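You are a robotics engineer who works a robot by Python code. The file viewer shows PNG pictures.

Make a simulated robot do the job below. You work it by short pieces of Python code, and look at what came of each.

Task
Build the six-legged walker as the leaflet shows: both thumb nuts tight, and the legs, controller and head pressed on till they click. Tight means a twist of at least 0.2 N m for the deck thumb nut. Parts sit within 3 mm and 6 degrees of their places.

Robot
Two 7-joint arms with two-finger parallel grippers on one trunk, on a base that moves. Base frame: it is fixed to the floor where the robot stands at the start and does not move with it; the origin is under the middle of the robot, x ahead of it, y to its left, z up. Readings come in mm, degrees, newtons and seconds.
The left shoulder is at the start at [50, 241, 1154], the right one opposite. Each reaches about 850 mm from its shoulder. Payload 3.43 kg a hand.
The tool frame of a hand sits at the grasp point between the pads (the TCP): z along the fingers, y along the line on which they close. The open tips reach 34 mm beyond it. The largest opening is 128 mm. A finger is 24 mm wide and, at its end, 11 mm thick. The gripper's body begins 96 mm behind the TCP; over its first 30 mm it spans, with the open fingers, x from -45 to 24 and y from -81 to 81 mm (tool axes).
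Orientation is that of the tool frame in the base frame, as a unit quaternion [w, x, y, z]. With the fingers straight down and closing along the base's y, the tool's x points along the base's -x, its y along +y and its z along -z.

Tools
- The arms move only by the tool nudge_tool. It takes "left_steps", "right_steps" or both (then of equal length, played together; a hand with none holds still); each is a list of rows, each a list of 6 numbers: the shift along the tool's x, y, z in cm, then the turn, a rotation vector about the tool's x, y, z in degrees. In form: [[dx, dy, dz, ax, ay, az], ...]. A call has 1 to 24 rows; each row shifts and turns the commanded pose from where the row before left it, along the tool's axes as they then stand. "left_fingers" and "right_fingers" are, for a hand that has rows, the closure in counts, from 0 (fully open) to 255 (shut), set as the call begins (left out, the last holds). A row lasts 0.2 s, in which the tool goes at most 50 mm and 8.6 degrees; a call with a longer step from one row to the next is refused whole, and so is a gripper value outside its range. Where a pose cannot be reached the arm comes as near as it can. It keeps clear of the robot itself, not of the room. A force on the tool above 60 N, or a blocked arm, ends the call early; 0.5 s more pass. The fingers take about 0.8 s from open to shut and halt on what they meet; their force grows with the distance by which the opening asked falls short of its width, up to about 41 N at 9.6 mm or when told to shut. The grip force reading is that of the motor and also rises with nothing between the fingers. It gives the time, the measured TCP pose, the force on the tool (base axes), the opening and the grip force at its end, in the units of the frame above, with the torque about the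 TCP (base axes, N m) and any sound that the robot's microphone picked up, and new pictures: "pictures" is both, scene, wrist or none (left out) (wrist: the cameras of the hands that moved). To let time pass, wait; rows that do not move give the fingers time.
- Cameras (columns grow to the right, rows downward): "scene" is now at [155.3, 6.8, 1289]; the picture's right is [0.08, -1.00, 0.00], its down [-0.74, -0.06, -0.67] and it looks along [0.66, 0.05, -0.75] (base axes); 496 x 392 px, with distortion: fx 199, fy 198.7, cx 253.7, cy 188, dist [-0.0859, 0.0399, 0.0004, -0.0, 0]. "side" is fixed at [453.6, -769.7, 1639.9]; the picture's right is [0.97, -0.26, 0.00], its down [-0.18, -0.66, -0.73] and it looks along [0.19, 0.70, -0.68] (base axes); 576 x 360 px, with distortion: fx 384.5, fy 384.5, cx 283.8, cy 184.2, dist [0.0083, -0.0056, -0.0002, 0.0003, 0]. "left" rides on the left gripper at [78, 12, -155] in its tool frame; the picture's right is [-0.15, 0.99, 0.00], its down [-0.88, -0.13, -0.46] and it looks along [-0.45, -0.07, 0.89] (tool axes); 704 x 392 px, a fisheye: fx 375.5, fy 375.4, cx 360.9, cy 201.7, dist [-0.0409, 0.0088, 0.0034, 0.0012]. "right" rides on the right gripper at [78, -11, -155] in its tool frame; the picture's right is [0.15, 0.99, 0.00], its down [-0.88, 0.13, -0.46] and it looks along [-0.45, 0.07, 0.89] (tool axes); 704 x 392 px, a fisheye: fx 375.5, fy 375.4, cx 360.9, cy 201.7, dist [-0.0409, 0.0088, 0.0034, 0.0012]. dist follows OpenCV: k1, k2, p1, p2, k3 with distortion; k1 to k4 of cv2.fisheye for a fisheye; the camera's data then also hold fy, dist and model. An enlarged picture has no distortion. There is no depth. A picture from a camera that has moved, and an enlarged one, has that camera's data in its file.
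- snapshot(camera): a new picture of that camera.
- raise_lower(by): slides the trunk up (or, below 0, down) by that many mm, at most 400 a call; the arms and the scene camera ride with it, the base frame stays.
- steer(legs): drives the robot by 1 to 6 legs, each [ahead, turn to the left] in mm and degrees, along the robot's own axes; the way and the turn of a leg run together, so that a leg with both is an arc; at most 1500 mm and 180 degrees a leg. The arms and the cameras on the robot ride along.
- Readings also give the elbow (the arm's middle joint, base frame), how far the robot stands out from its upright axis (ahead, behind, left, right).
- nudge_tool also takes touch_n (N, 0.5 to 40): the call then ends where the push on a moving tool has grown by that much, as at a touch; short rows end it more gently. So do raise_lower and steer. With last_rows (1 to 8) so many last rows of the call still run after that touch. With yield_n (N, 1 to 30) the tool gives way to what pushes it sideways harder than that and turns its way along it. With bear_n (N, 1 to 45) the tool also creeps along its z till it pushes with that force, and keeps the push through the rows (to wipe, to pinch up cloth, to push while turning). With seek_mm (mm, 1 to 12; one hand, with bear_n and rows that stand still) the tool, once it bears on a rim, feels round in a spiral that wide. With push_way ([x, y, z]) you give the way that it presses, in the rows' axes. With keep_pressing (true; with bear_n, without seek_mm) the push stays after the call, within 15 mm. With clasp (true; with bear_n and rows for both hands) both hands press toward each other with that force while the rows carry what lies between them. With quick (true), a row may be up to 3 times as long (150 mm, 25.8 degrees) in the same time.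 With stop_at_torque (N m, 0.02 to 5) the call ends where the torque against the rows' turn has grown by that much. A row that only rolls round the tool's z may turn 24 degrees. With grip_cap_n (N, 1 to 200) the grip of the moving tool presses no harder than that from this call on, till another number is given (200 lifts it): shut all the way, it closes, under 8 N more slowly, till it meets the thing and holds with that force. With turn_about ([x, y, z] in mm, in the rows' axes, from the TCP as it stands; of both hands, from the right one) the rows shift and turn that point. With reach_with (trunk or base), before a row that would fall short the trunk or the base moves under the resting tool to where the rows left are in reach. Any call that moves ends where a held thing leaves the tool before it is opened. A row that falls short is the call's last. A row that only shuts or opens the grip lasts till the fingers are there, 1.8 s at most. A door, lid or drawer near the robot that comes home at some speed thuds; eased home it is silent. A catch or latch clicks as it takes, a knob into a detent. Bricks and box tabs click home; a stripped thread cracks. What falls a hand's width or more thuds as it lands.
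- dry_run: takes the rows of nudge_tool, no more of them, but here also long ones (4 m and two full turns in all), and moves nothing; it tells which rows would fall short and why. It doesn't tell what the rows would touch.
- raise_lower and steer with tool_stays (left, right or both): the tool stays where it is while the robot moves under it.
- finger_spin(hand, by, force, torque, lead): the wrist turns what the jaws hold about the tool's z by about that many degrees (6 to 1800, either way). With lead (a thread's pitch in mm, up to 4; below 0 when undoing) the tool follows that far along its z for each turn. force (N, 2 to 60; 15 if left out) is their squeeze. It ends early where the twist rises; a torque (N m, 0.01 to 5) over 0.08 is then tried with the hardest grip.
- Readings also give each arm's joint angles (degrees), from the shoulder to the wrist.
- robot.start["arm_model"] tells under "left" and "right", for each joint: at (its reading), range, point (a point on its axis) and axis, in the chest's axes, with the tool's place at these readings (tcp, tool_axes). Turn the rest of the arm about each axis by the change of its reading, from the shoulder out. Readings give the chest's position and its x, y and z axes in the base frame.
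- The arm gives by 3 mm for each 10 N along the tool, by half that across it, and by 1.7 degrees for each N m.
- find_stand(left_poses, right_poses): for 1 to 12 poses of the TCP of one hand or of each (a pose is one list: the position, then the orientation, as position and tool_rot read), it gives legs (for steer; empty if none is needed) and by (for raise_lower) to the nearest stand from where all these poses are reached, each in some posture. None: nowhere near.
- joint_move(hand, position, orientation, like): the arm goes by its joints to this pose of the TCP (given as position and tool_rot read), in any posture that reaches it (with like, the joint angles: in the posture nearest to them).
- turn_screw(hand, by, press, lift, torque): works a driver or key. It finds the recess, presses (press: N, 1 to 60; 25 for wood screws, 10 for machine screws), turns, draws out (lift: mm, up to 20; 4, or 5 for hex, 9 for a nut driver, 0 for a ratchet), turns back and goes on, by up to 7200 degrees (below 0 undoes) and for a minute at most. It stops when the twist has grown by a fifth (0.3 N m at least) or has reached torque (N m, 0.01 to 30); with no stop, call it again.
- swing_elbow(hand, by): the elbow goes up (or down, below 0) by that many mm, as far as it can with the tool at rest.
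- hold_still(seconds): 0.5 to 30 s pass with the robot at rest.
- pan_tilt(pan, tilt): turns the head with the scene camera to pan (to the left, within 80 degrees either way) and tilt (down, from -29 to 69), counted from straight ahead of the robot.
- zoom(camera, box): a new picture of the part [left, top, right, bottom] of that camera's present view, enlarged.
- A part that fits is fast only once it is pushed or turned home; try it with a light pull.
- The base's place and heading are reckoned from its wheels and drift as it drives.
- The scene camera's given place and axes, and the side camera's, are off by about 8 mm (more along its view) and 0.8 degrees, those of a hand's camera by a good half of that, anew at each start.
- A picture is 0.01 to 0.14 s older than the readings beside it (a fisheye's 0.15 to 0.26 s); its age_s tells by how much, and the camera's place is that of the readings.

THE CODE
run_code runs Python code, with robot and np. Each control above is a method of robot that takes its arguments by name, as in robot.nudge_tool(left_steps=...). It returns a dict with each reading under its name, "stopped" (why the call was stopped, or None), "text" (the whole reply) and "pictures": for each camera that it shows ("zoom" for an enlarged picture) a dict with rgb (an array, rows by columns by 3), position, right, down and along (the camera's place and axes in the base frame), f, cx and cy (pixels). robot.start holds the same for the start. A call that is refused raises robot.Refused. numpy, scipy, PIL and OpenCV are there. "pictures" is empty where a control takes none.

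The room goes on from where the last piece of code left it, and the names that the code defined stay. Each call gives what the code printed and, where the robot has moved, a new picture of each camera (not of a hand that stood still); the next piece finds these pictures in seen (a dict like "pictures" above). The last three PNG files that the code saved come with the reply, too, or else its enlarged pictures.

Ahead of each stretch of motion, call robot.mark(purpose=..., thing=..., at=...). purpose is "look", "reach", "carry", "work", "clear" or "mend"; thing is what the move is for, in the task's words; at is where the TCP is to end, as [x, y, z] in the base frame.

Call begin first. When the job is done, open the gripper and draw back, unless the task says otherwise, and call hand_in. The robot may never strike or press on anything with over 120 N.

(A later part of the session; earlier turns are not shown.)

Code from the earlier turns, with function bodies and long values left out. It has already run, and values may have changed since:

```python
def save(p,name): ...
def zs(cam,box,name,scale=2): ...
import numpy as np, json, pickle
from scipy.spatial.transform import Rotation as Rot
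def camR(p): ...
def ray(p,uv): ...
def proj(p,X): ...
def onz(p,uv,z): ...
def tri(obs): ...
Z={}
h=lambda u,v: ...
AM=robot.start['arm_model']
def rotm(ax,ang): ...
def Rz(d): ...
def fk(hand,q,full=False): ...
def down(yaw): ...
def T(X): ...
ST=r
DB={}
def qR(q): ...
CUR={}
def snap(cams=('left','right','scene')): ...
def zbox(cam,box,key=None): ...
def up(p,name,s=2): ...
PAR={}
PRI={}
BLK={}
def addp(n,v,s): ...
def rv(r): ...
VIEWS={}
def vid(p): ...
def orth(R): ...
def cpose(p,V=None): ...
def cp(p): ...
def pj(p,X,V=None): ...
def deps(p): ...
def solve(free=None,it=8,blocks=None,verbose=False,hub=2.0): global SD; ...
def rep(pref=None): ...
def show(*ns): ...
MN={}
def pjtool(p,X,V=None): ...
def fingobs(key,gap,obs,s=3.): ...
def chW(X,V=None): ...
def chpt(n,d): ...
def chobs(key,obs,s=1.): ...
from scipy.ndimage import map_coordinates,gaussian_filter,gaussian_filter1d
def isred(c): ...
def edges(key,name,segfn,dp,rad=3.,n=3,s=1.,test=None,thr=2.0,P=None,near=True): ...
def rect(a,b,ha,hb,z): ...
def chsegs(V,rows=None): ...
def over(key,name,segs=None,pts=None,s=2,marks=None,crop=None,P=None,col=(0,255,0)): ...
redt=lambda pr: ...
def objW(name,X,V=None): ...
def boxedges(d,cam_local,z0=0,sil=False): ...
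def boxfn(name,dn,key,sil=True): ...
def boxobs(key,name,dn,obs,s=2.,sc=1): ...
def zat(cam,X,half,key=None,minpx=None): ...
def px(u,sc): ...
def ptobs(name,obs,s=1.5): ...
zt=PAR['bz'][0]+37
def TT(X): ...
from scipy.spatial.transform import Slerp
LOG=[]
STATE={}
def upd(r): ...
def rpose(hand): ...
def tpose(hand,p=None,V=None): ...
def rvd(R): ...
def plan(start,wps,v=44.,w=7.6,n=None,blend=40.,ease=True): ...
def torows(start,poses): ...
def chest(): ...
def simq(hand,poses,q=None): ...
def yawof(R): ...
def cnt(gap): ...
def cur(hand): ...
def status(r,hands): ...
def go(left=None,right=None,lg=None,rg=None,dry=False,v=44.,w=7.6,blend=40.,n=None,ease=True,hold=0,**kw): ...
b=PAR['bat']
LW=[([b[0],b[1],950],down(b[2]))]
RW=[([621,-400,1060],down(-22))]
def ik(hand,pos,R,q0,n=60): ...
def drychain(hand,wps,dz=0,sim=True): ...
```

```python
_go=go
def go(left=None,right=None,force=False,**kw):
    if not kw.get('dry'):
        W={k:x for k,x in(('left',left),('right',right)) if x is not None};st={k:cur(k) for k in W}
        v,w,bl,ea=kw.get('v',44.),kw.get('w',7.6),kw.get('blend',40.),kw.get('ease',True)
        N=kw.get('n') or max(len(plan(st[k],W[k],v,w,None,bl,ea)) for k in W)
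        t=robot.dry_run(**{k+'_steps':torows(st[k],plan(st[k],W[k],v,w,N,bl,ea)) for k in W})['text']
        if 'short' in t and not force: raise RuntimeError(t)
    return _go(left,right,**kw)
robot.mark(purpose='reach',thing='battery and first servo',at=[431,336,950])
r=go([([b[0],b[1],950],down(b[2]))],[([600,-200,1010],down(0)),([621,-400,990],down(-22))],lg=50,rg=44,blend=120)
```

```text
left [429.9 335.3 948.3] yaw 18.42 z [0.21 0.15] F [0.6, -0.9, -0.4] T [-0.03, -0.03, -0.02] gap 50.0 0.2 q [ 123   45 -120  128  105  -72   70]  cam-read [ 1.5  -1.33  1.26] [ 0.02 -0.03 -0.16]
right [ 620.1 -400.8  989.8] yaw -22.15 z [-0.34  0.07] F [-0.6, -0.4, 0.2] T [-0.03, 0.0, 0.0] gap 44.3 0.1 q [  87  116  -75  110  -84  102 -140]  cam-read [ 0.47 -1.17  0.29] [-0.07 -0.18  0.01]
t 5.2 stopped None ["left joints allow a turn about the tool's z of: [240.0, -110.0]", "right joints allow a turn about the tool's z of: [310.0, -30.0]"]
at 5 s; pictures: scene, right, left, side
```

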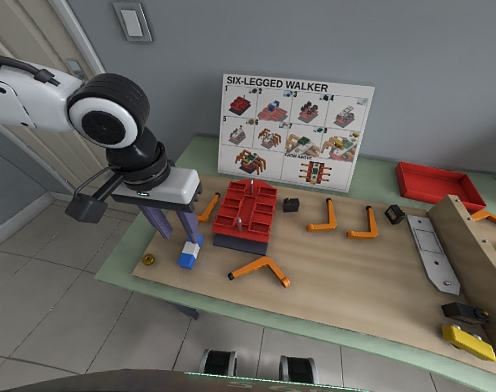

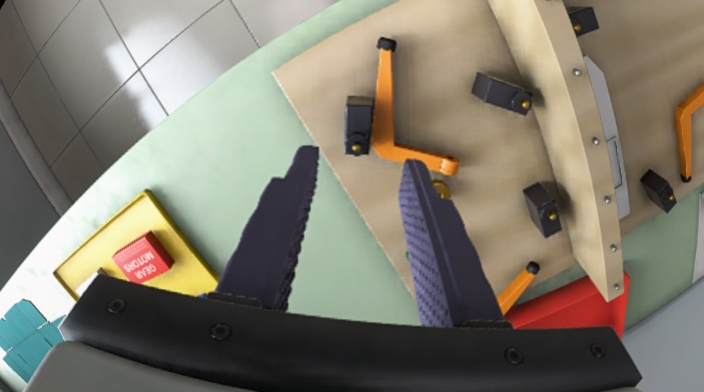

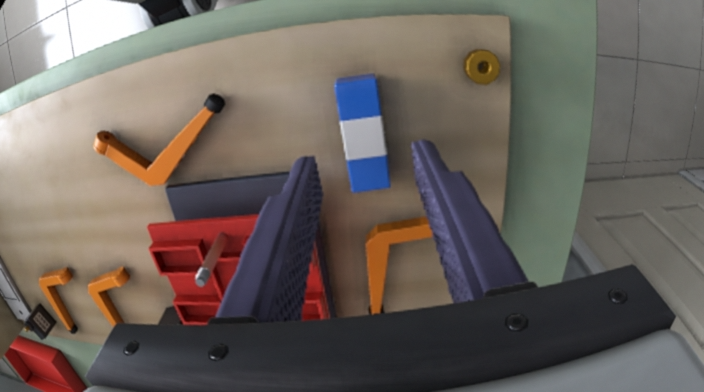

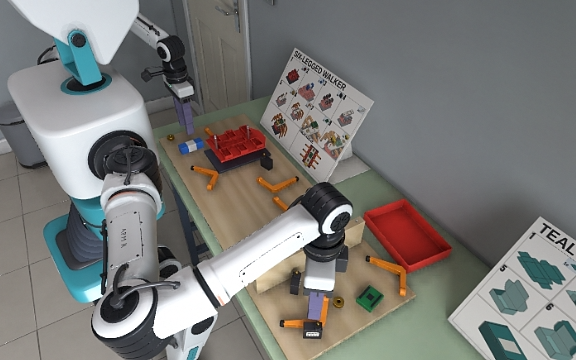

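```python
snap(('scene',));print(CUR['scene']['position'],DB['s1']['position'],STATE['chest position'])
p=zbox('left',[280,60,450,215],'lb2');p=zbox('left',[140,190,290,330],'l2');p=zat('scene',chW([0,0,0])[0],110,'s2')
def fitch(keys,rows=None,rads=(6,2.5,2),s=1.2,free=None):
    for rad in rads:
        for k in keys: edges(k,'che',lambda V:chsegs(V,rows),['ch','chd'],rad=rad,s=s,test=redt)
        solve(free)
for rad in(8,3,3):
    edges('lb2','bate',boxfn('bat','batd','lb2'),['bat','batd','bz'],rad=rad,s=1.2);solve()
fitch(['l2','s2'],rads=(3,2))
rep(['bate','che']);show('bat','batd','bz','ch','cam_left',DB['lb2']['_v'],DB['s2']['_v'])
over('lb2','a.png',boxfn('bat','batd','lb2',False)(PAR),s=2,marks='bate',pts=[tpose('left')[0]+tpose('left')[1]@[x,y*(25+PAR['fing'][0]),34] for x in(-12,12) for y in(-1,1)])
p=zbox('scene',[110,165,220,275],'sf2');over('sf2','b.png',s=2,pts=[tpose('left')[0]+tpose('left')[1]@[x,y*(25+PAR['fing'][0]),34] for x in(-12,12) for y in(-1,1)])
```

```text
[ 324.9  106.9 1289.4] [ 324.6  107.1 1289. ] [185.0, 38.5, 1153.2]
Traceback (most recent call last):
  File "code16", line 5, in zat
    U=proj(cp(p),[X+half*e1,X-half*e1,X+half*e2,X-half*e2]);H,W=p['rgb'].shape[:2]
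           ~~^^^
  File "code13", line 24, in cp
    o,R=cpose(p);q=dict(p);q['position']=o;q['right'],q['down'],q['along']=R.T;return q
        ~~~~~^^^
  File "code13", line 20, in cpose
    if '_R' not in p: p['_R']=orth(camR(p));p['_v']=vid(p)
                                                    ~~~^^^
  File "code13", line 12, in vid
    key=(p['cam'],)+tuple(np.round(p['position'],1))+tuple(np.round(p['along'],4))+tuple(np.round(p['right'],4))
         ~^^^^^^^
KeyError: 'cam'
at 5 s; pictures: 057_zoom.png, 058_zoom.png
```

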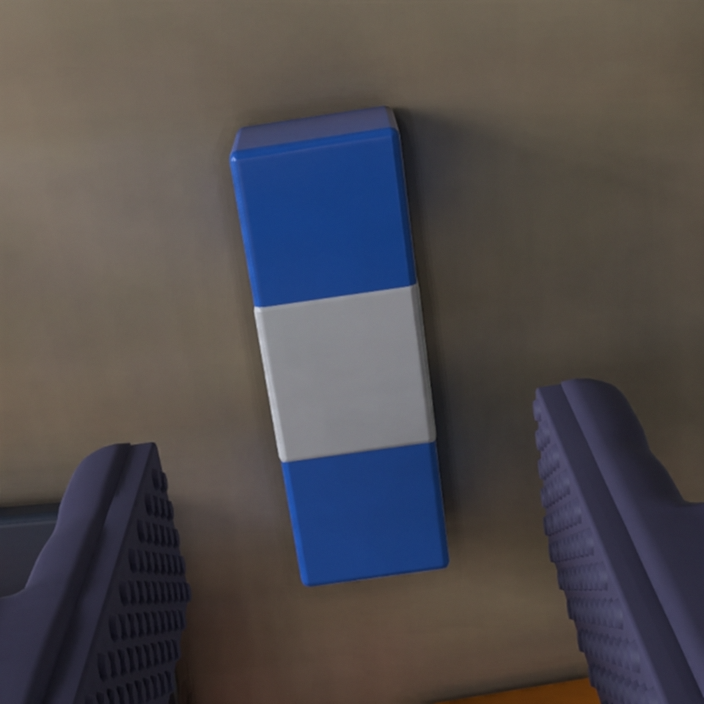

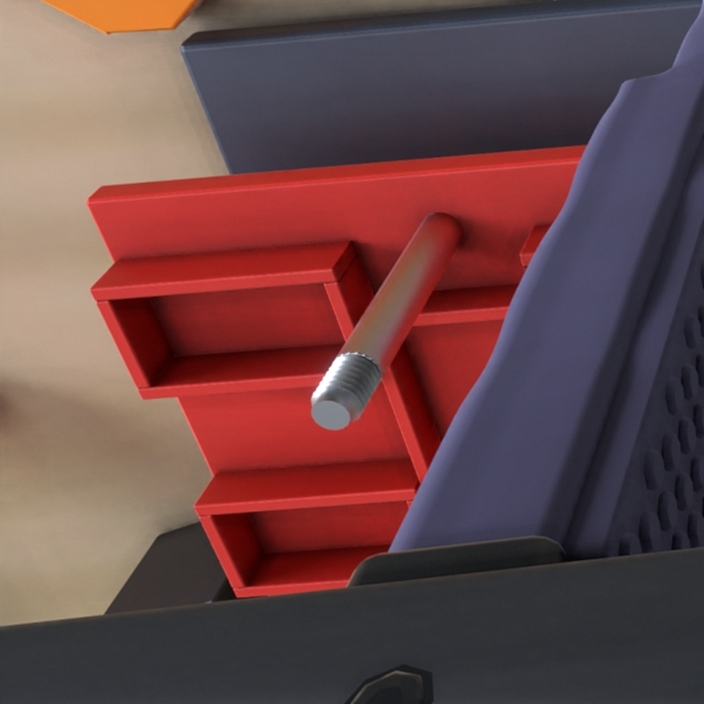

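```python
def zat(cam,X,half,key=None):
    p=dict(CUR[cam]);p['cam']=cam;X=np.array(X,float);R=camR(p);d=X-p['position'];e1=np.cross(R[:,1],d);e1/=np.linalg.norm(e1);e2=np.cross(d,e1);e2/=np.linalg.norm(e2)
    U=proj(cp(p),[X+half*e1,X-half*e1,X+half*e2,X-half*e2]);H,W=p['rgb'].shape[:2]
    box=[max(0,U[:,0].min()),max(0,U[:,1].min()),min(W,U[:,0].max()),min(H,U[:,1].max())]
    return zbox(cam,box,key)
CUR['scene'].pop('_R',None)
p=zat('scene',chW([0,0,0])[0],100,'s2')
def fitch(keys,rows=None,rads=(6,2.5,2),s=1.2,free=None):
    for rad in rads:
        for k in keys: edges(k,'che',lambda V:chsegs(V,rows),['ch','chd'],rad=rad,s=s,test=redt)
        solve(free)
def chobs1(key,obs,sc=1,s=1.): chobs(key,[(n,(np.array(u)+.5)/sc*2-.5) for n,u in obs],s)
chobs1('l2',[(('s',-1),(331,415)),(('p',-1,-1,-1,-1),(91,292)),(('p',-1,-1,1,-1),(141,399)),(('p',0,-1,-1,-1),(196,506)),(('r',-1),(88,201))],s=1.5)
fingobs('lb2',50.0,[((1,-1),(155,442)),((1,1),(537,389))])
solve()
for rad in(8,3,3):
    edges('lb2','bate',boxfn('bat','batd','lb2'),['bat','batd','bz'],rad=rad,s=1.2);solve()
fitch(['l2','s2'],rads=(3,2))
rep(['bate','che','fing','chpt_l2']);show('bat','batd','bz','ch','cam_left','fing',DB['lb2']['_v'],DB['s2']['_v'])
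def tips(hand,gap=None,pose=None):
    p,R=pose or tpose(hand);g=STATE[hand+'_finger_gap'] if gap is None else gap
    return [p+R@[x,y*(g/2+PAR['fing'][0]),34] for x in(-12,12) for y in(-1,1)]
p=zbox('scene',[125,185,215,270],'sf2');over('sf2','b.png',s=2,pts=tips('left'))
```

```text
fing_lf0a 4 rms 0.43 max 0.7 | fing_lf0b 4 rms 0.80 max 1.5 | fing_rf0a 4 rms 0.40 max 0.6 | fing_rf0b 4 rms 0.15 max 0.2 | che_l1 130 rms 0.30 max 1.0 | che_r1 116 rms 0.42 max 1.1 | che_s1 142 rms 0.47 max 1.9 | bate_sb1 18 rms 0.34 max 0.7 | bate_rb1 18 rms 0.32 max 0.8 | bate_lb1 16 rms 0.75 max 1.4 | che_sideL 102 rms 0.50 max 1.3 | chpt_l2 10 rms 1.30 max 2.5 | fing_lb2 4 rms 0.48 max 0.8 | bate_lb2 17 rms 0.58 max 1.3 | che_l2 28 rms 0.60 max 1.2 | che_s2 143 rms 0.25 max 1.0 | 
bat [431.31 335.12  18.08] +- [0.77 0.6  0.12]
batd [79.1  26.67 25.46] +- [0.17 0.11 0.31]
bz [834.87] +- [1.6]
ch [577.19 263.59 895.86  15.11] +- [0.81 0.58 1.49 0.08]
cam_left [-3.27  0.59  2.18 -0.16 -0.04  0.01] +- [0.68 0.62 1.43 0.1  0.11 0.07]
fing [ 1.44 11.89] +- [0.43 0.12]
v5_left [ 0.52 -0.04  0.09 -0.01  0.13 -0.01] +- [0.26 0.28 0.27 0.05 0.05 0.05]
v4_scene [-0.01 -0.03  0.08 -0.    0.   -0.  ] +- [0.28 0.28 0.28 0.05 0.05 0.05]
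at 5 s; pictures: b.png
```

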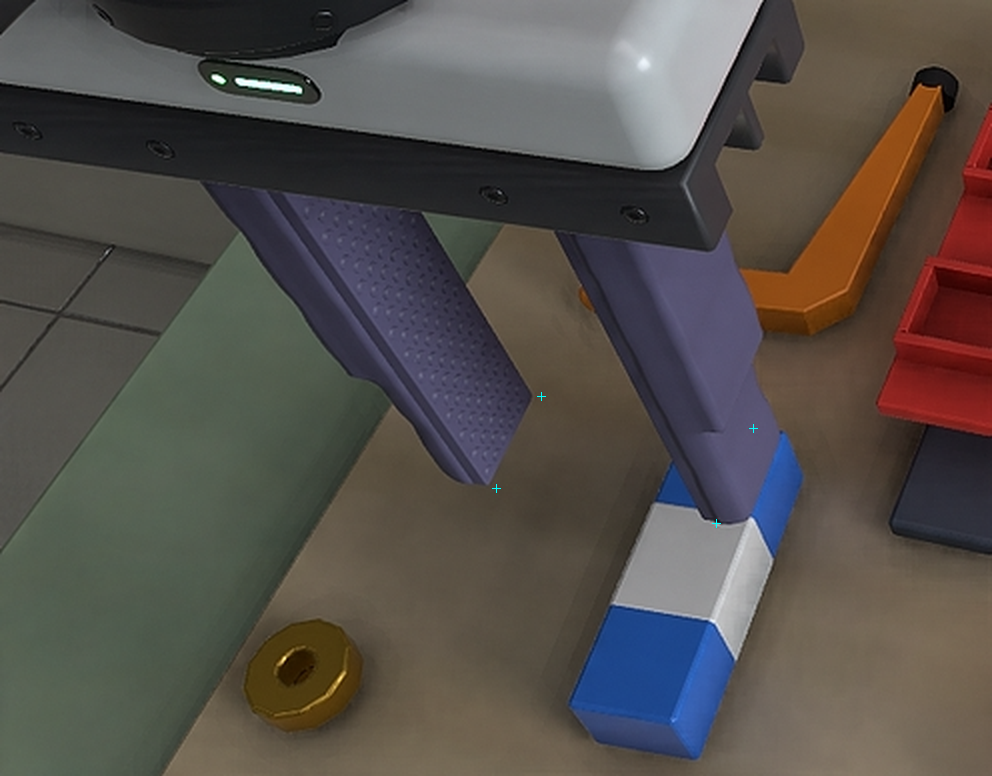

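```python
VS=[.8,.8,.8,.15,.15,.15]
for k,n in VIEWS.items():
    if k[0] in('left','right'): PRI[n]=(PRI[n][0],np.array(VS))
def vid(p):
    key=(p['cam'],)+tuple(np.round(p['position'],1))+tuple(np.round(p['along'],4))+tuple(np.round(p['right'],4))
    if key not in VIEWS:
        VIEWS[key]='v%d_%s'%(len(VIEWS),p['cam']);addp(VIEWS[key],np.zeros(6),VS if p['cam'] in('left','right') else [.3,.3,.3,.06,.06,.06])
    return VIEWS[key]
def toolof(p,V=None):
    V=V or PAR;c=p['cam'];o,R=cpose(p,V);d=V['cam_'+c];mo=V['mt_'+c]+MN[c]@d[:3];MR=MN[c]@rv(d[3:]);Rt=R@MR.T
    return o-Rt@mo,Rt
def tipobs(key,hkey,gap,obs,sc=2,s=1.5):
    p=DB[key];ph=DB[hkey];sg=np.array([o[0] for o in obs],float);uv=px([o[1] for o in obs],sc)
    def f(V):
        t,R=toolof(ph,V);X=np.c_[sg[:,0]*V['fing'][1],sg[:,1]*(gap/2+V['fing'][0]),np.full(len(sg),34.)]@R.T+t
        return ((pj(p,X,V)-uv)/s).ravel()
    BLK['tip_'+key]=(f,deps(p)+deps(ph)+['mt_'+ph['cam'],'fing'])
tipobs('sf2','lb2',50,[((1,1),(487,485)),((-1,1),(533,397)),((1,-1),(706,519))])
solve()
for it in range(2):
    for k in('sb1','rb1','lb1','lb2'): edges(k,'bate',boxfn('bat','batd',k),['bat','batd','bz'],rad=3,s=1.2)
    fitch(['l2','s2','l1','r1'],rads=(2,))
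rep(['bate','che','fing','chpt_l2','tip']);show('bat','batd','bz','ch','chd','cam_left','cam_right','fing',*VIEWS.values())
def cmp(key,read):
    t,R=toolof(DB[key]);t2,R2=tpose(DB[key]['cam'],DB[key]);print(key,t,'true-read',t-read[0],rvd(R@read[1].T),' true-cam',t-t2,rvd(R@R2.T))
cmp('lb2',rpose('left'));cmp('l1',(np.array(ST['left_position']),qR(ST['left_tool_rot'])));cmp('r1',(np.array(ST['right_position']),qR(ST['right_tool_rot'])))
```

```text
fing_lf0a 4 rms 0.36 max 0.4 | fing_lf0b 4 rms 0.62 max 1.1 | fing_rf0a 4 rms 0.42 max 0.6 | fing_rf0b 4 rms 0.16 max 0.2 | che_l1 130 rms 0.29 max 0.8 | che_r1 116 rms 0.39 max 1.0 | che_s1 142 rms 0.47 max 1.9 | bate_sb1 18 rms 0.35 max 0.8 | bate_rb1 18 rms 0.34 max 1.0 | bate_lb1 16 rms 0.75 max 1.3 | che_sideL 102 rms 0.50 max 1.3 | chpt_l2 10 rms 1.31 max 2.3 | fing_lb2 4 rms 0.21 max 0.4 | bate_lb2 18 rms 0.57 max 1.6 | che_l2 28 rms 0.49 max 1.1 | che_s2 144 rms 0.26 max 1.1 | tip_sf2 6 rms 0.50 max 0.9 | 
bat [432.39 335.84  18.06] +- [0.86 0.81 0.14]
batd [79.31 26.75 25.57] +- [0.25 0.12 0.31]
bz [832.19] +- [1.44]
ch [578.57 264.02 893.38  15.08] +- [0.95 0.78 1.26 0.11]
chd [ 54.87  40.96  13.26  23.23   2.7  -12.03  43.19  17.19  -1.99 -10.64 -68.41  45.09  42.38 -81.39  65.44] +- [0.17 0.12 0.05 0.07 0.04 0.11 0.15 0.1  0.18 0.31 0.33 0.3  0.31 0.29 0.24]
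cam_left [-4.05  0.24  3.8  -0.28  0.13  0.09] +- [0.79 0.72 1.01 0.14 0.15 0.08]
cam_right [ 0.23 -1.53  4.36 -0.16 -0.26  0.33] +- [0.87 0.76 1.07 0.16 0.17 0.09]
fing [ 0.97 11.79] +- [0.28 0.1 ]
v0_left [-0.48  0.11 -0.53  0.02 -0.12 -0.  ] +- [0.66 0.65 0.59 0.11 0.11 0.09]
v1_right [-0.4  -0.04  0.21 -0.03 -0.09  0.02] +- [0.73 0.69 0.7  0.13 0.13 0.11]
v2_scene [ 0.01  0.01 -0.15 -0.   -0.    0.01] +- [0.28 0.28 0.28 0.05 0.05 0.05]
v3_side [ 0. -0. -0.  0.  0. -0.] +- [0.3  0.3  0.3  0.06 0.06 0.06]
v4_scene [-0.01 -0.01  0.15  0.    0.   -0.01] +- [0.28 0.28 0.28 0.05 0.05 0.05]
v5_left [ 0.82 -0.25  0.23 -0.02  0.18 -0.03] +- [0.61 0.64 0.63 0.11 0.11 0.09]
lb2 [431.08 335.43 949.25] true-read [1.18 0.13 0.95] [ 0.17 -0.03 -0.05]  true-cam [-0.3   1.31 -0.28] [0.14 0.   0.11]
l1 [ 484.29  428.51 1143.34] true-read [0.39 0.21 0.44] [-0.02 -0.05 -0.03]  true-cam [ 0.04 -0.87  0.48] [-0.11 -0.01 -0.05]
r1 [ 489.28   59.94 1164.2 ] true-read [ 0.68 -0.86  0.5 ] [-0.   -0.   -0.09]  true-cam [ 0.46 -0.49 -0.17] [-0.04 -0.06 -0.06]
at 5 s; pictures: none, as the robot has not moved
```

```python
def addread(p,read):
    v=deps(p)
    def f(V):
        t,R=toolof(p,V);return np.r_[(t-read[0])/.5,rvd(R@read[1].T)/.08]
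    BLK['read_'+p['_v']]=(f,v+['mt_'+p['cam']])
def zbox(cam,box,key=None):
    p=dict(robot.zoom(camera=cam,box=[float(b) for b in box])['pictures']['zoom']);p['cam']=cam
    if cam in('left','right'): p['read']=rpose(cam);p['gap']=STATE[cam+'_finger_gap'];addread(p,p['read'])
    if key: DB[key]=p
    return p
addread(DB['lb2'],rpose('left'));addread(DB['l1'],(np.array(ST['left_position']),qR(ST['left_tool_rot'])));addread(DB['r1'],(np.array(ST['right_position']),qR(ST['right_tool_rot'])))
for hnd in('left','right'): PRI['mt_'+hnd]=(PRI['mt_'+hnd][0],np.ones(3)*1.0)
solve();show('bat','bz','ch')
def grip(hand,gap,**kw):
    kw.setdefault('pictures','wrist')
    r=robot.nudge_tool(**{hand+'_steps':[[0.]*6],hand+'_fingers':cnt(gap)},**kw);upd(r);status(r,[hand]);return r
def fix(hand,key):
    "offset reading - true at this view"
    t,R=toolof(DB[key]);p,Q=rpose(hand);return p-t,Q@R.T
dp,dR=fix('left','lb2');print(dp,rvd(dR))
b=PAR['bat'];tg=np.array([b[0],b[1],PAR['bz'][0]+14+34])+dp
robot.mark(purpose='reach',thing='battery',at=tg.tolist())
r=go([(tg,down(b[2]))],v=30)
r=grip('left',19)
```

```text
bat [431.48 335.81  18.12] +- [0.52 0.4  0.12]
bz [831.77] +- [1.06]
ch [577.63 264.17 893.    15.13] +- [0.57 0.38 0.93 0.08]
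[-0.36 -0.24 -0.33] [-0.06  0.01  0.02]
left [432.  335.2 880.6] yaw 17.72 z [-0.23 -0.04] F [-0.6, -0.7, 0.2] T [-0.04, 0.0, 0.0] gap 50.0 0.0 q [ 113   42 -124  127   94  -66   73]  cam-read [-0.14  0.83  0.29] [-0.05 -0.12  0.09]
t 6.6 stopped None ["left joints allow a turn about the tool's z of: [240.0, -100.0]"]
left [432.5 335.5 881.5] yaw 17.72 z [-0.23 -0.04] F [-0.9, 0.2, 1.7] T [0.04, -0.01, -0.01] gap 27.2 33.8 q [ 114   42 -124  128   94  -66   73]  cam-read [-1.07  0.11  1.17] [-0.04 -0.11  0.08]
t 7.3 stopped None ["left joints allow a turn about the tool's z of: [240.0, -100.0]"]
at 7 s; pictures: scene, left, side
```

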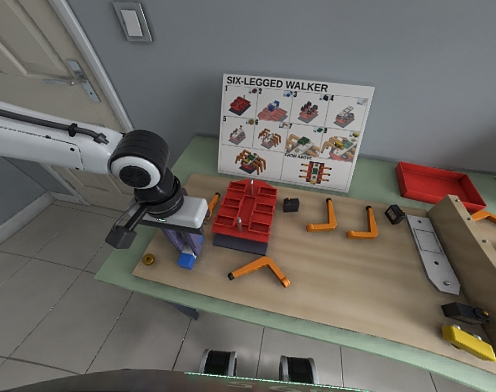

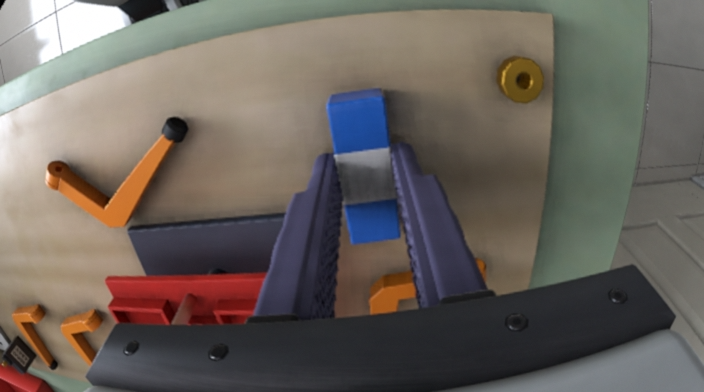

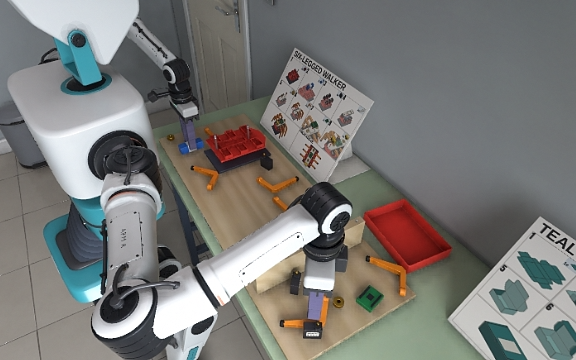

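```python
D0=np.diag([-1.,1,-1])
HELD={}
def hold(name,hand,world_pos,world_R,R0,sig=(1.5,.4,1.5,.3,1.,.3),pose=None):
    t,R=pose or rpose(hand);pos=R.T@(np.array(world_pos)-t);HELD[name]=(hand,R0)
    addp(name,np.r_[pos,0,0,0],sig)
def hT(name,X,V=None):
    V=V or PAR;c=V[name];return np.atleast_2d(X)@(rv(c[3:])@HELD[name][1]).T+c[:3]
def hW(name,X,hkey,V=None):
    t,R=toolof(DB[hkey],V);return hT(name,X,V)@R.T+t
def hpose(name,hkey):
    t,R=toolof(DB[hkey]);c=PAR[name];return t+R@c[:3],R@rv(c[3:])@HELD[name][1]
def toolfor(name,pos,Ro):
    c=PAR[name];R=Ro@(rv(c[3:])@HELD[name][1]).T;return np.array(pos)-R@c[:3],R
def camtool(hand):
    d=PAR['cam_'+hand];return PAR['mt_'+hand]+MN[hand]@d[:3]
def hbox(name,dn,key,hkey=None,sil=True):
    c=PAR[name];Ro=rv(c[3:])@HELD[name][1]
    if hkey is None: loc=Ro.T@(camtool(HELD[name][0])-c[:3])
    else:
        t,R=hpose(name,hkey);loc=R.T@(cpose(DB[key])[0]-t)
    E=boxedges(PAR[dn],loc,sil=sil)
    if hkey is None: return lambda V:hT(name,E.reshape(-1,3)*(V[dn][:3]*[.5,.5,1]),V).reshape(-1,2,3)
    return lambda V:hW(name,E.reshape(-1,3)*(V[dn][:3]*[.5,.5,1]),hkey,V).reshape(-1,2,3)
hold('hbat','left',[b[0],b[1],PAR['bz'][0]],None,D0,pose=(np.array([432,335.7,881.2]),rpose('left')[1]))
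PAR['hbat'][1]=0;PRI['hbat'][0][1]=0;print(PAR['hbat'])
d=PAR['chd'];hov=toolfor('hbat',chW([d[5],0,7])[0],Rz(PAR['ch'][3]));print(hov)
p,R=rpose('left')
robot.mark(purpose='carry',thing='battery',at=hov[0].tolist())
r=go([(p+[0,0,115],R),(hov[0]+[0,0,48],hov[1]),hov],blend=50)
```

```text
[ 0.26  0.   49.43  0.    0.    0.  ]
(array([566.29, 261.1 , 949.43]), array([[-0.97, -0.26,  0.  ],
       [-0.26,  0.97,  0.  ],
       [ 0.  ,  0.  , -1.  ]]))
left [565.6 262.7 948.9] yaw 15.29 z [ 0.03 -0.23] F [0.1, 0.5, -1.4] T [-0.01, -0.02, -0.02] gap 27.2 33.1 q [ 114   18 -114   97  112  -72   63]  cam-read [ 0.39 -0.97  0.29] [ 0.01 -0.1  -0.17]
t 9.7 stopped None ["left joints allow a turn about the tool's z of: [240.0, -130.0]"]
at 10 s; pictures: scene, left, side
```

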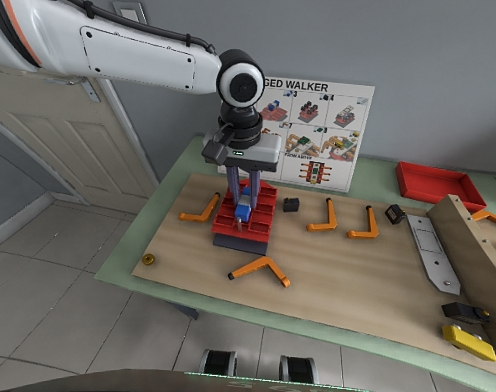

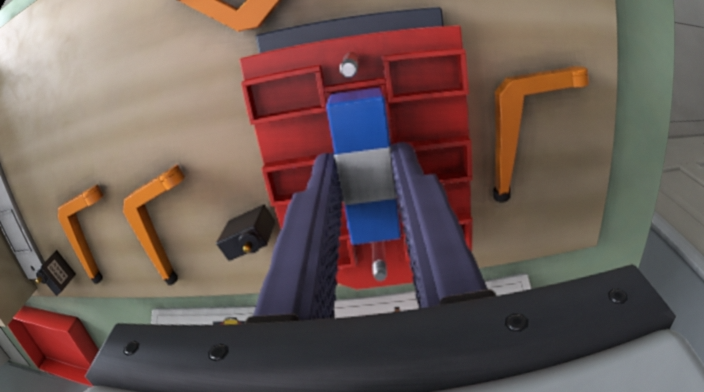

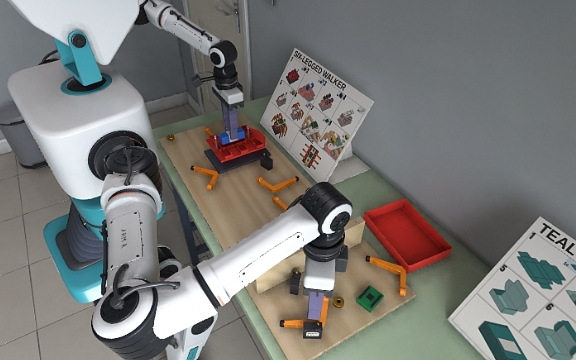

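```python
snap(('scene','side'))
zbox('left',[235,25,480,290],'l3');zat('scene',chW([0,0,0])[0],90,'s3');zat('side',chW([0,0,0])[0],90,'d3')
def isblue(c): return (c[...,2]>1.45*c[...,1])&(c[...,2]>2.0*c[...,0])
bluet=lambda pr:(isblue(pr[:,:6]).mean()>.9)!=(isblue(pr[:,-6:]).mean()>.9)
fitch(['l3','s3','d3'],rads=(5,2.5,2))
for rad in(7,3,2.5):
    edges('l3','hb',hbox('hbat','batd','l3'),['hbat','batd'],rad=rad,n=6,P=pjtool,test=bluet)
    for k in('s3','d3'): edges(k,'hb',hbox('hbat','batd',k,'l3'),['hbat','batd','mt_left']+deps(DB['l3']),rad=rad*.7,n=6,test=bluet,s=1.3)
    solve()
rep(['hb','che_l3','che_s3','che_d3','read']);show('hbat','batd','ch','cam_left')
def inch(pos,R): 
    C=Rz(PAR['ch'][3]);return C.T@(pos-PAR['ch'][:3]),rvd(C.T@R)
print('battery in chassis',inch(*hpose('hbat','l3')),PAR['chd'][5]);cmp('l3',rpose('left'))
a=over('l3',None,np.r_[hbox('hbat','batd','l3','l3',False)(PAR),chsegs(PAR,['b',(-1,1),(-1,-1)])],s=2,marks='hb',crop=(350,100,1100,1150))
b_=over('d3',None,np.r_[hbox('hbat','batd','d3','l3',False)(PAR),chsegs(PAR,['b'])],s=2,marks='hb');a.save('a.png');b_.save('b.png')
```

```text
read_v5_left 6 rms 0.64 max 1.0 | read_v0_left 6 rms 0.37 max 0.7 | read_v1_right 6 rms 0.25 max 0.5 | read_v6_left 6 rms 0.68 max 1.5 | che_l3 71 rms 0.37 max 1.5 | che_s3 98 rms 0.34 max 1.7 | che_d3 95 rms 0.58 max 2.0 | hb_l3 10 rms 1.49 max 3.3 | hb_s3 12 rms 0.64 max 1.3 | hb_d3 13 rms 0.35 max 0.9 | 
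hbat [ 0.34  0.06 48.47 -0.03  0.47  0.01] +- [0.37 0.18 0.75 0.28 0.52 0.2 ]
batd [79.32 26.88 25.51] +- [0.15 0.09 0.27]
ch [577.73 264.5  892.63  15.14] +- [0.44 0.32 0.76 0.07]
cam_left [-3.8  -0.43  4.01 -0.28  0.18  0.08] +- [0.57 0.57 0.87 0.1  0.09 0.07]
battery in chassis (array([-12.65,   0.53,   7.98]), array([-0.24,  0.48,  0.1 ])) -12.010925909621605
l3 [565.68 261.96 949.07] true-read [ 0.08 -0.74  0.17] [-0.03 -0.03 -0.03]  true-cam [-0.27  0.08 -0.09] [-0.05  0.07  0.14]
at 10 s; pictures: a.png, b.png
```

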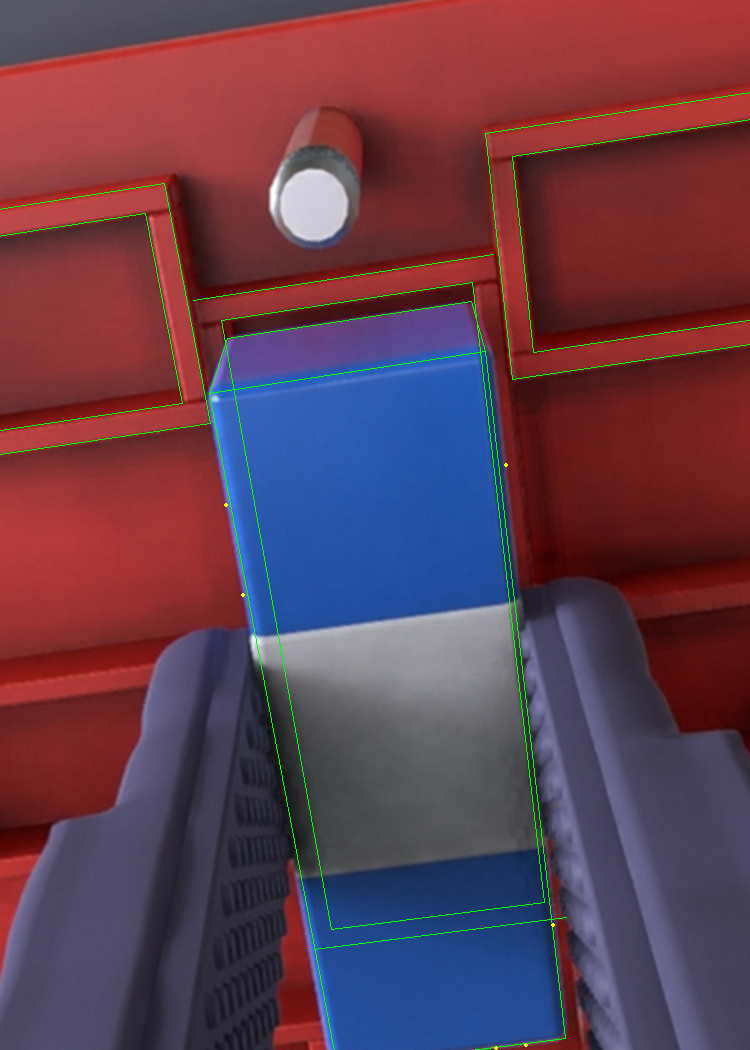

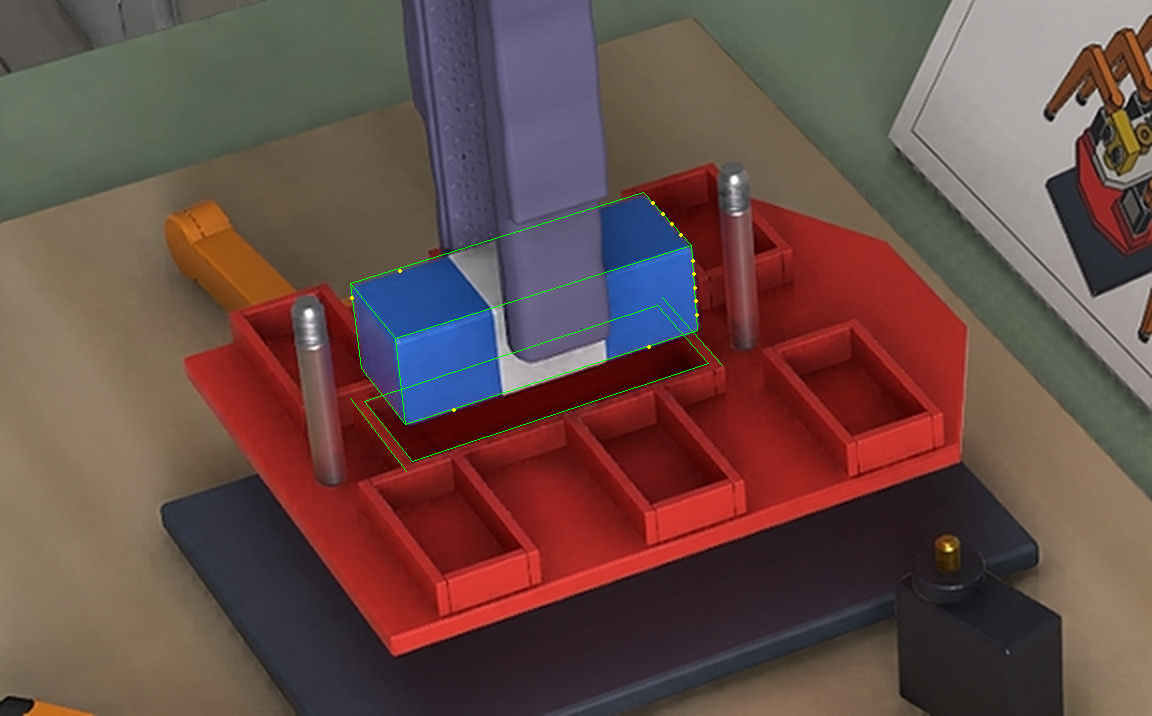

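```python
def corr(name,hkey,goal,gR,rot=(1,1,1)):
    "reading-frame tool pose that brings the held thing to goal"
    hand=HELD[name][0];o,Ro=hpose(name,hkey);t,R=toolof(DB[hkey]);dR=rv(rvd(gR@Ro.T)*np.array(rot))
    t2=np.array(goal)+dR@(t-o);p,Q=DB[hkey]['read'];return p+(t2-t),dR@Q
C=Rz(PAR['ch'][3]);d=PAR['chd']
p1,R1=corr('hbat','l3',chW([d[5],0,2])[0],C,rot=(1,.5,1))
robot.mark(purpose='carry',thing='battery',at=(p1-[0,0,12.6]).tolist())
z0=rpose('left')[0][2]
r=go([(p1,R1),(p1-[0,0,15],R1)],v=4,blend=0,ease=False,touch_n=5)
print('sunk',z0-rpose('left')[0][2])
```

```text
left [567.3 261.1 931.7] yaw 15.17 z [0.07 0.36] F [0.1, -0.5, 1.3] T [0.01, 0.07, -0.01] gap 27.2 33.9 q [ 112   17 -115   98  110  -71   64]  cam-read [-1.76  0.91  0.16] [-0.05  0.01  0.1 ]
t 11.7 stopped stopped in row 6 (left hand): the force on the tool changed by as much as was asked; the commanded pose now lies on the row's line, as far along as the tool got ["left joints allow a turn about the tool's z of: [240.0, -130.0]", "stopped in row 6 (left hand): the force on the tool changed by as much as was asked; the commanded pose now lies on the row's line, as far along as the tool got"]
sunk 17.199999999999932
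at 12 s; pictures: scene, left, side
```

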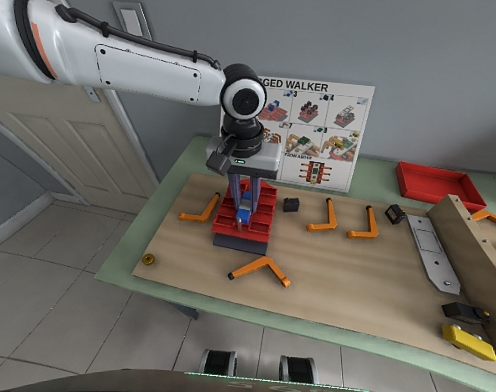

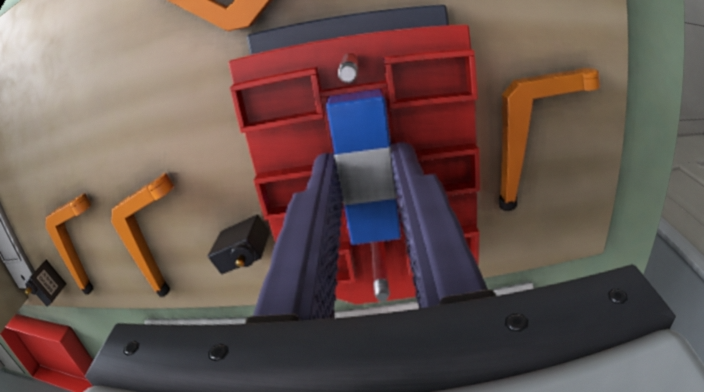

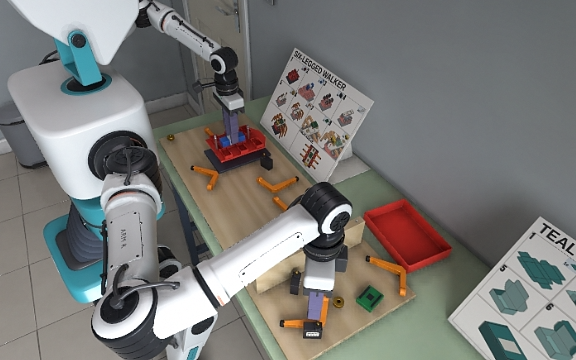

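```python
addp('svd',[40,20,36],[1,1,4]);addp('svt',[10,48],[2,5])
def tipsv(key,name,uv,sc,s=1.5):
    p=DB[key];uv=px(uv,sc)
    BLK[name+'tip_'+key]=(lambda V:((pj(p,objW(name,[V['svt'][0],0,V['svt'][1]],V),V)-uv)/s).ravel(),deps(p)+[name,'svt','bz'])
addp('sv1',[672,180,120],[30,30,30])
boxobs('r1','sv1','svd',[((-1,1,1),(70,859)),((1,1,1),(302,858)),((1,-1,1),(299,950)),((-1,-1,1),(70,951)),((-1,1,0),(73,754)),((1,1,0),(293,754))],sc=2)
boxobs('s1','sv1','svd',[((1,-1,1),(790,251)),((-1,-1,1),(917,243)),((-1,1,1),(931,290)),((1,1,1),(799,296)),((-1,1,0),(914,360)),((1,1,0),(790,367))],sc=2)
boxobs('l1','sv1','svd',[((-1,1,1),(178,1085)),((-1,-1,1),(238,1175)),((1,1,1),(362,1029)),((1,-1,1),(417,1118))],sc=2)
tipsv('r1','sv1',(245,943),2);tipsv('s1','sv1',(833,245),2);tipsv('l1','sv1',(308,1111),2);tipsv('sideL','sv1',(689,260),2)
solve();show('sv1','svd','svt')
zbox('left',[195,200,285,290],'l4sv');zbox('left',[225,20,485,290],'l4');fitch(['l4'],rads=(5,2))
def isdark(c): return (c.max(-1)<75)&(c[...,0]<1.25*c[...,2]+4)
darkt=lambda pr:(isdark(pr[:,:6]).mean()>.9)!=(isdark(pr[:,-6:]).mean()>.9)
for rad in(6,3):
    for k in('r1','s1','l1','l4sv','d3'): edges(k,'sv1e',boxfn('sv1','svd',k),['sv1','svd','bz'],rad=rad if k=='l4sv' else 3,s=1.2,test=darkt)
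    solve()
rep(['sv1']);show('sv1','svd','svt','bz','ch');print(inch(*hpose('hbat','l4')))
over('l4sv','a.png',boxfn('sv1','svd','l4sv',False)(PAR),s=1.3,marks='sv1e',pts=objW('sv1',[PAR['svt'][0],0,PAR['svt'][1]]))
p=zbox('right',[290,20,480,215],'r2a');up(p,'b.png',1.5)
p=zbox('right',[460,0,704,310],'r2b');up(p,'c.png',2)
```

```text
sv1 [657.97 175.82 122.22] +- [0.62 0.44 0.59]
svd [39.29 18.6  36.75] +- [0.4  0.43 0.57]
svt [ 9.81 48.91] +- [0.43 0.69]
sv1pt_r1 12 rms 0.34 max 0.7 | sv1pt_s1 12 rms 0.43 max 0.8 | sv1pt_l1 8 rms 0.66 max 1.4 | sv1tip_r1 2 rms 0.25 max 0.3 | sv1tip_s1 2 rms 0.35 max 0.4 | sv1tip_l1 2 rms 1.15 max 1.4 | sv1tip_sideL 2 rms 0.17 max 0.2 | sv1e_r1 17 rms 0.36 max 0.6 | sv1e_s1 11 rms 0.29 max 0.4 | sv1e_l1 6 rms 0.20 max 0.4 | sv1e_l4sv 11 rms 0.32 max 0.8 | sv1e_d3 7 rms 0.56 max 1.0 | 
sv1 [658.42 175.75 121.94] +- [0.51 0.36 0.28]
svd [39.21 19.   36.46] +- [0.2  0.14 0.27]
svt [ 9.76 48.63] +- [0.38 0.62]
bz [831.64] +- [0.8]
ch [577.96 264.38 892.69  15.11] +- [0.41 0.29 0.74 0.07]
(array([-11.86,   0.62,  -9.8 ]), array([0.34, 0.22, 0.09]))
at 12 s; pictures: a.png, b.png, c.png
```

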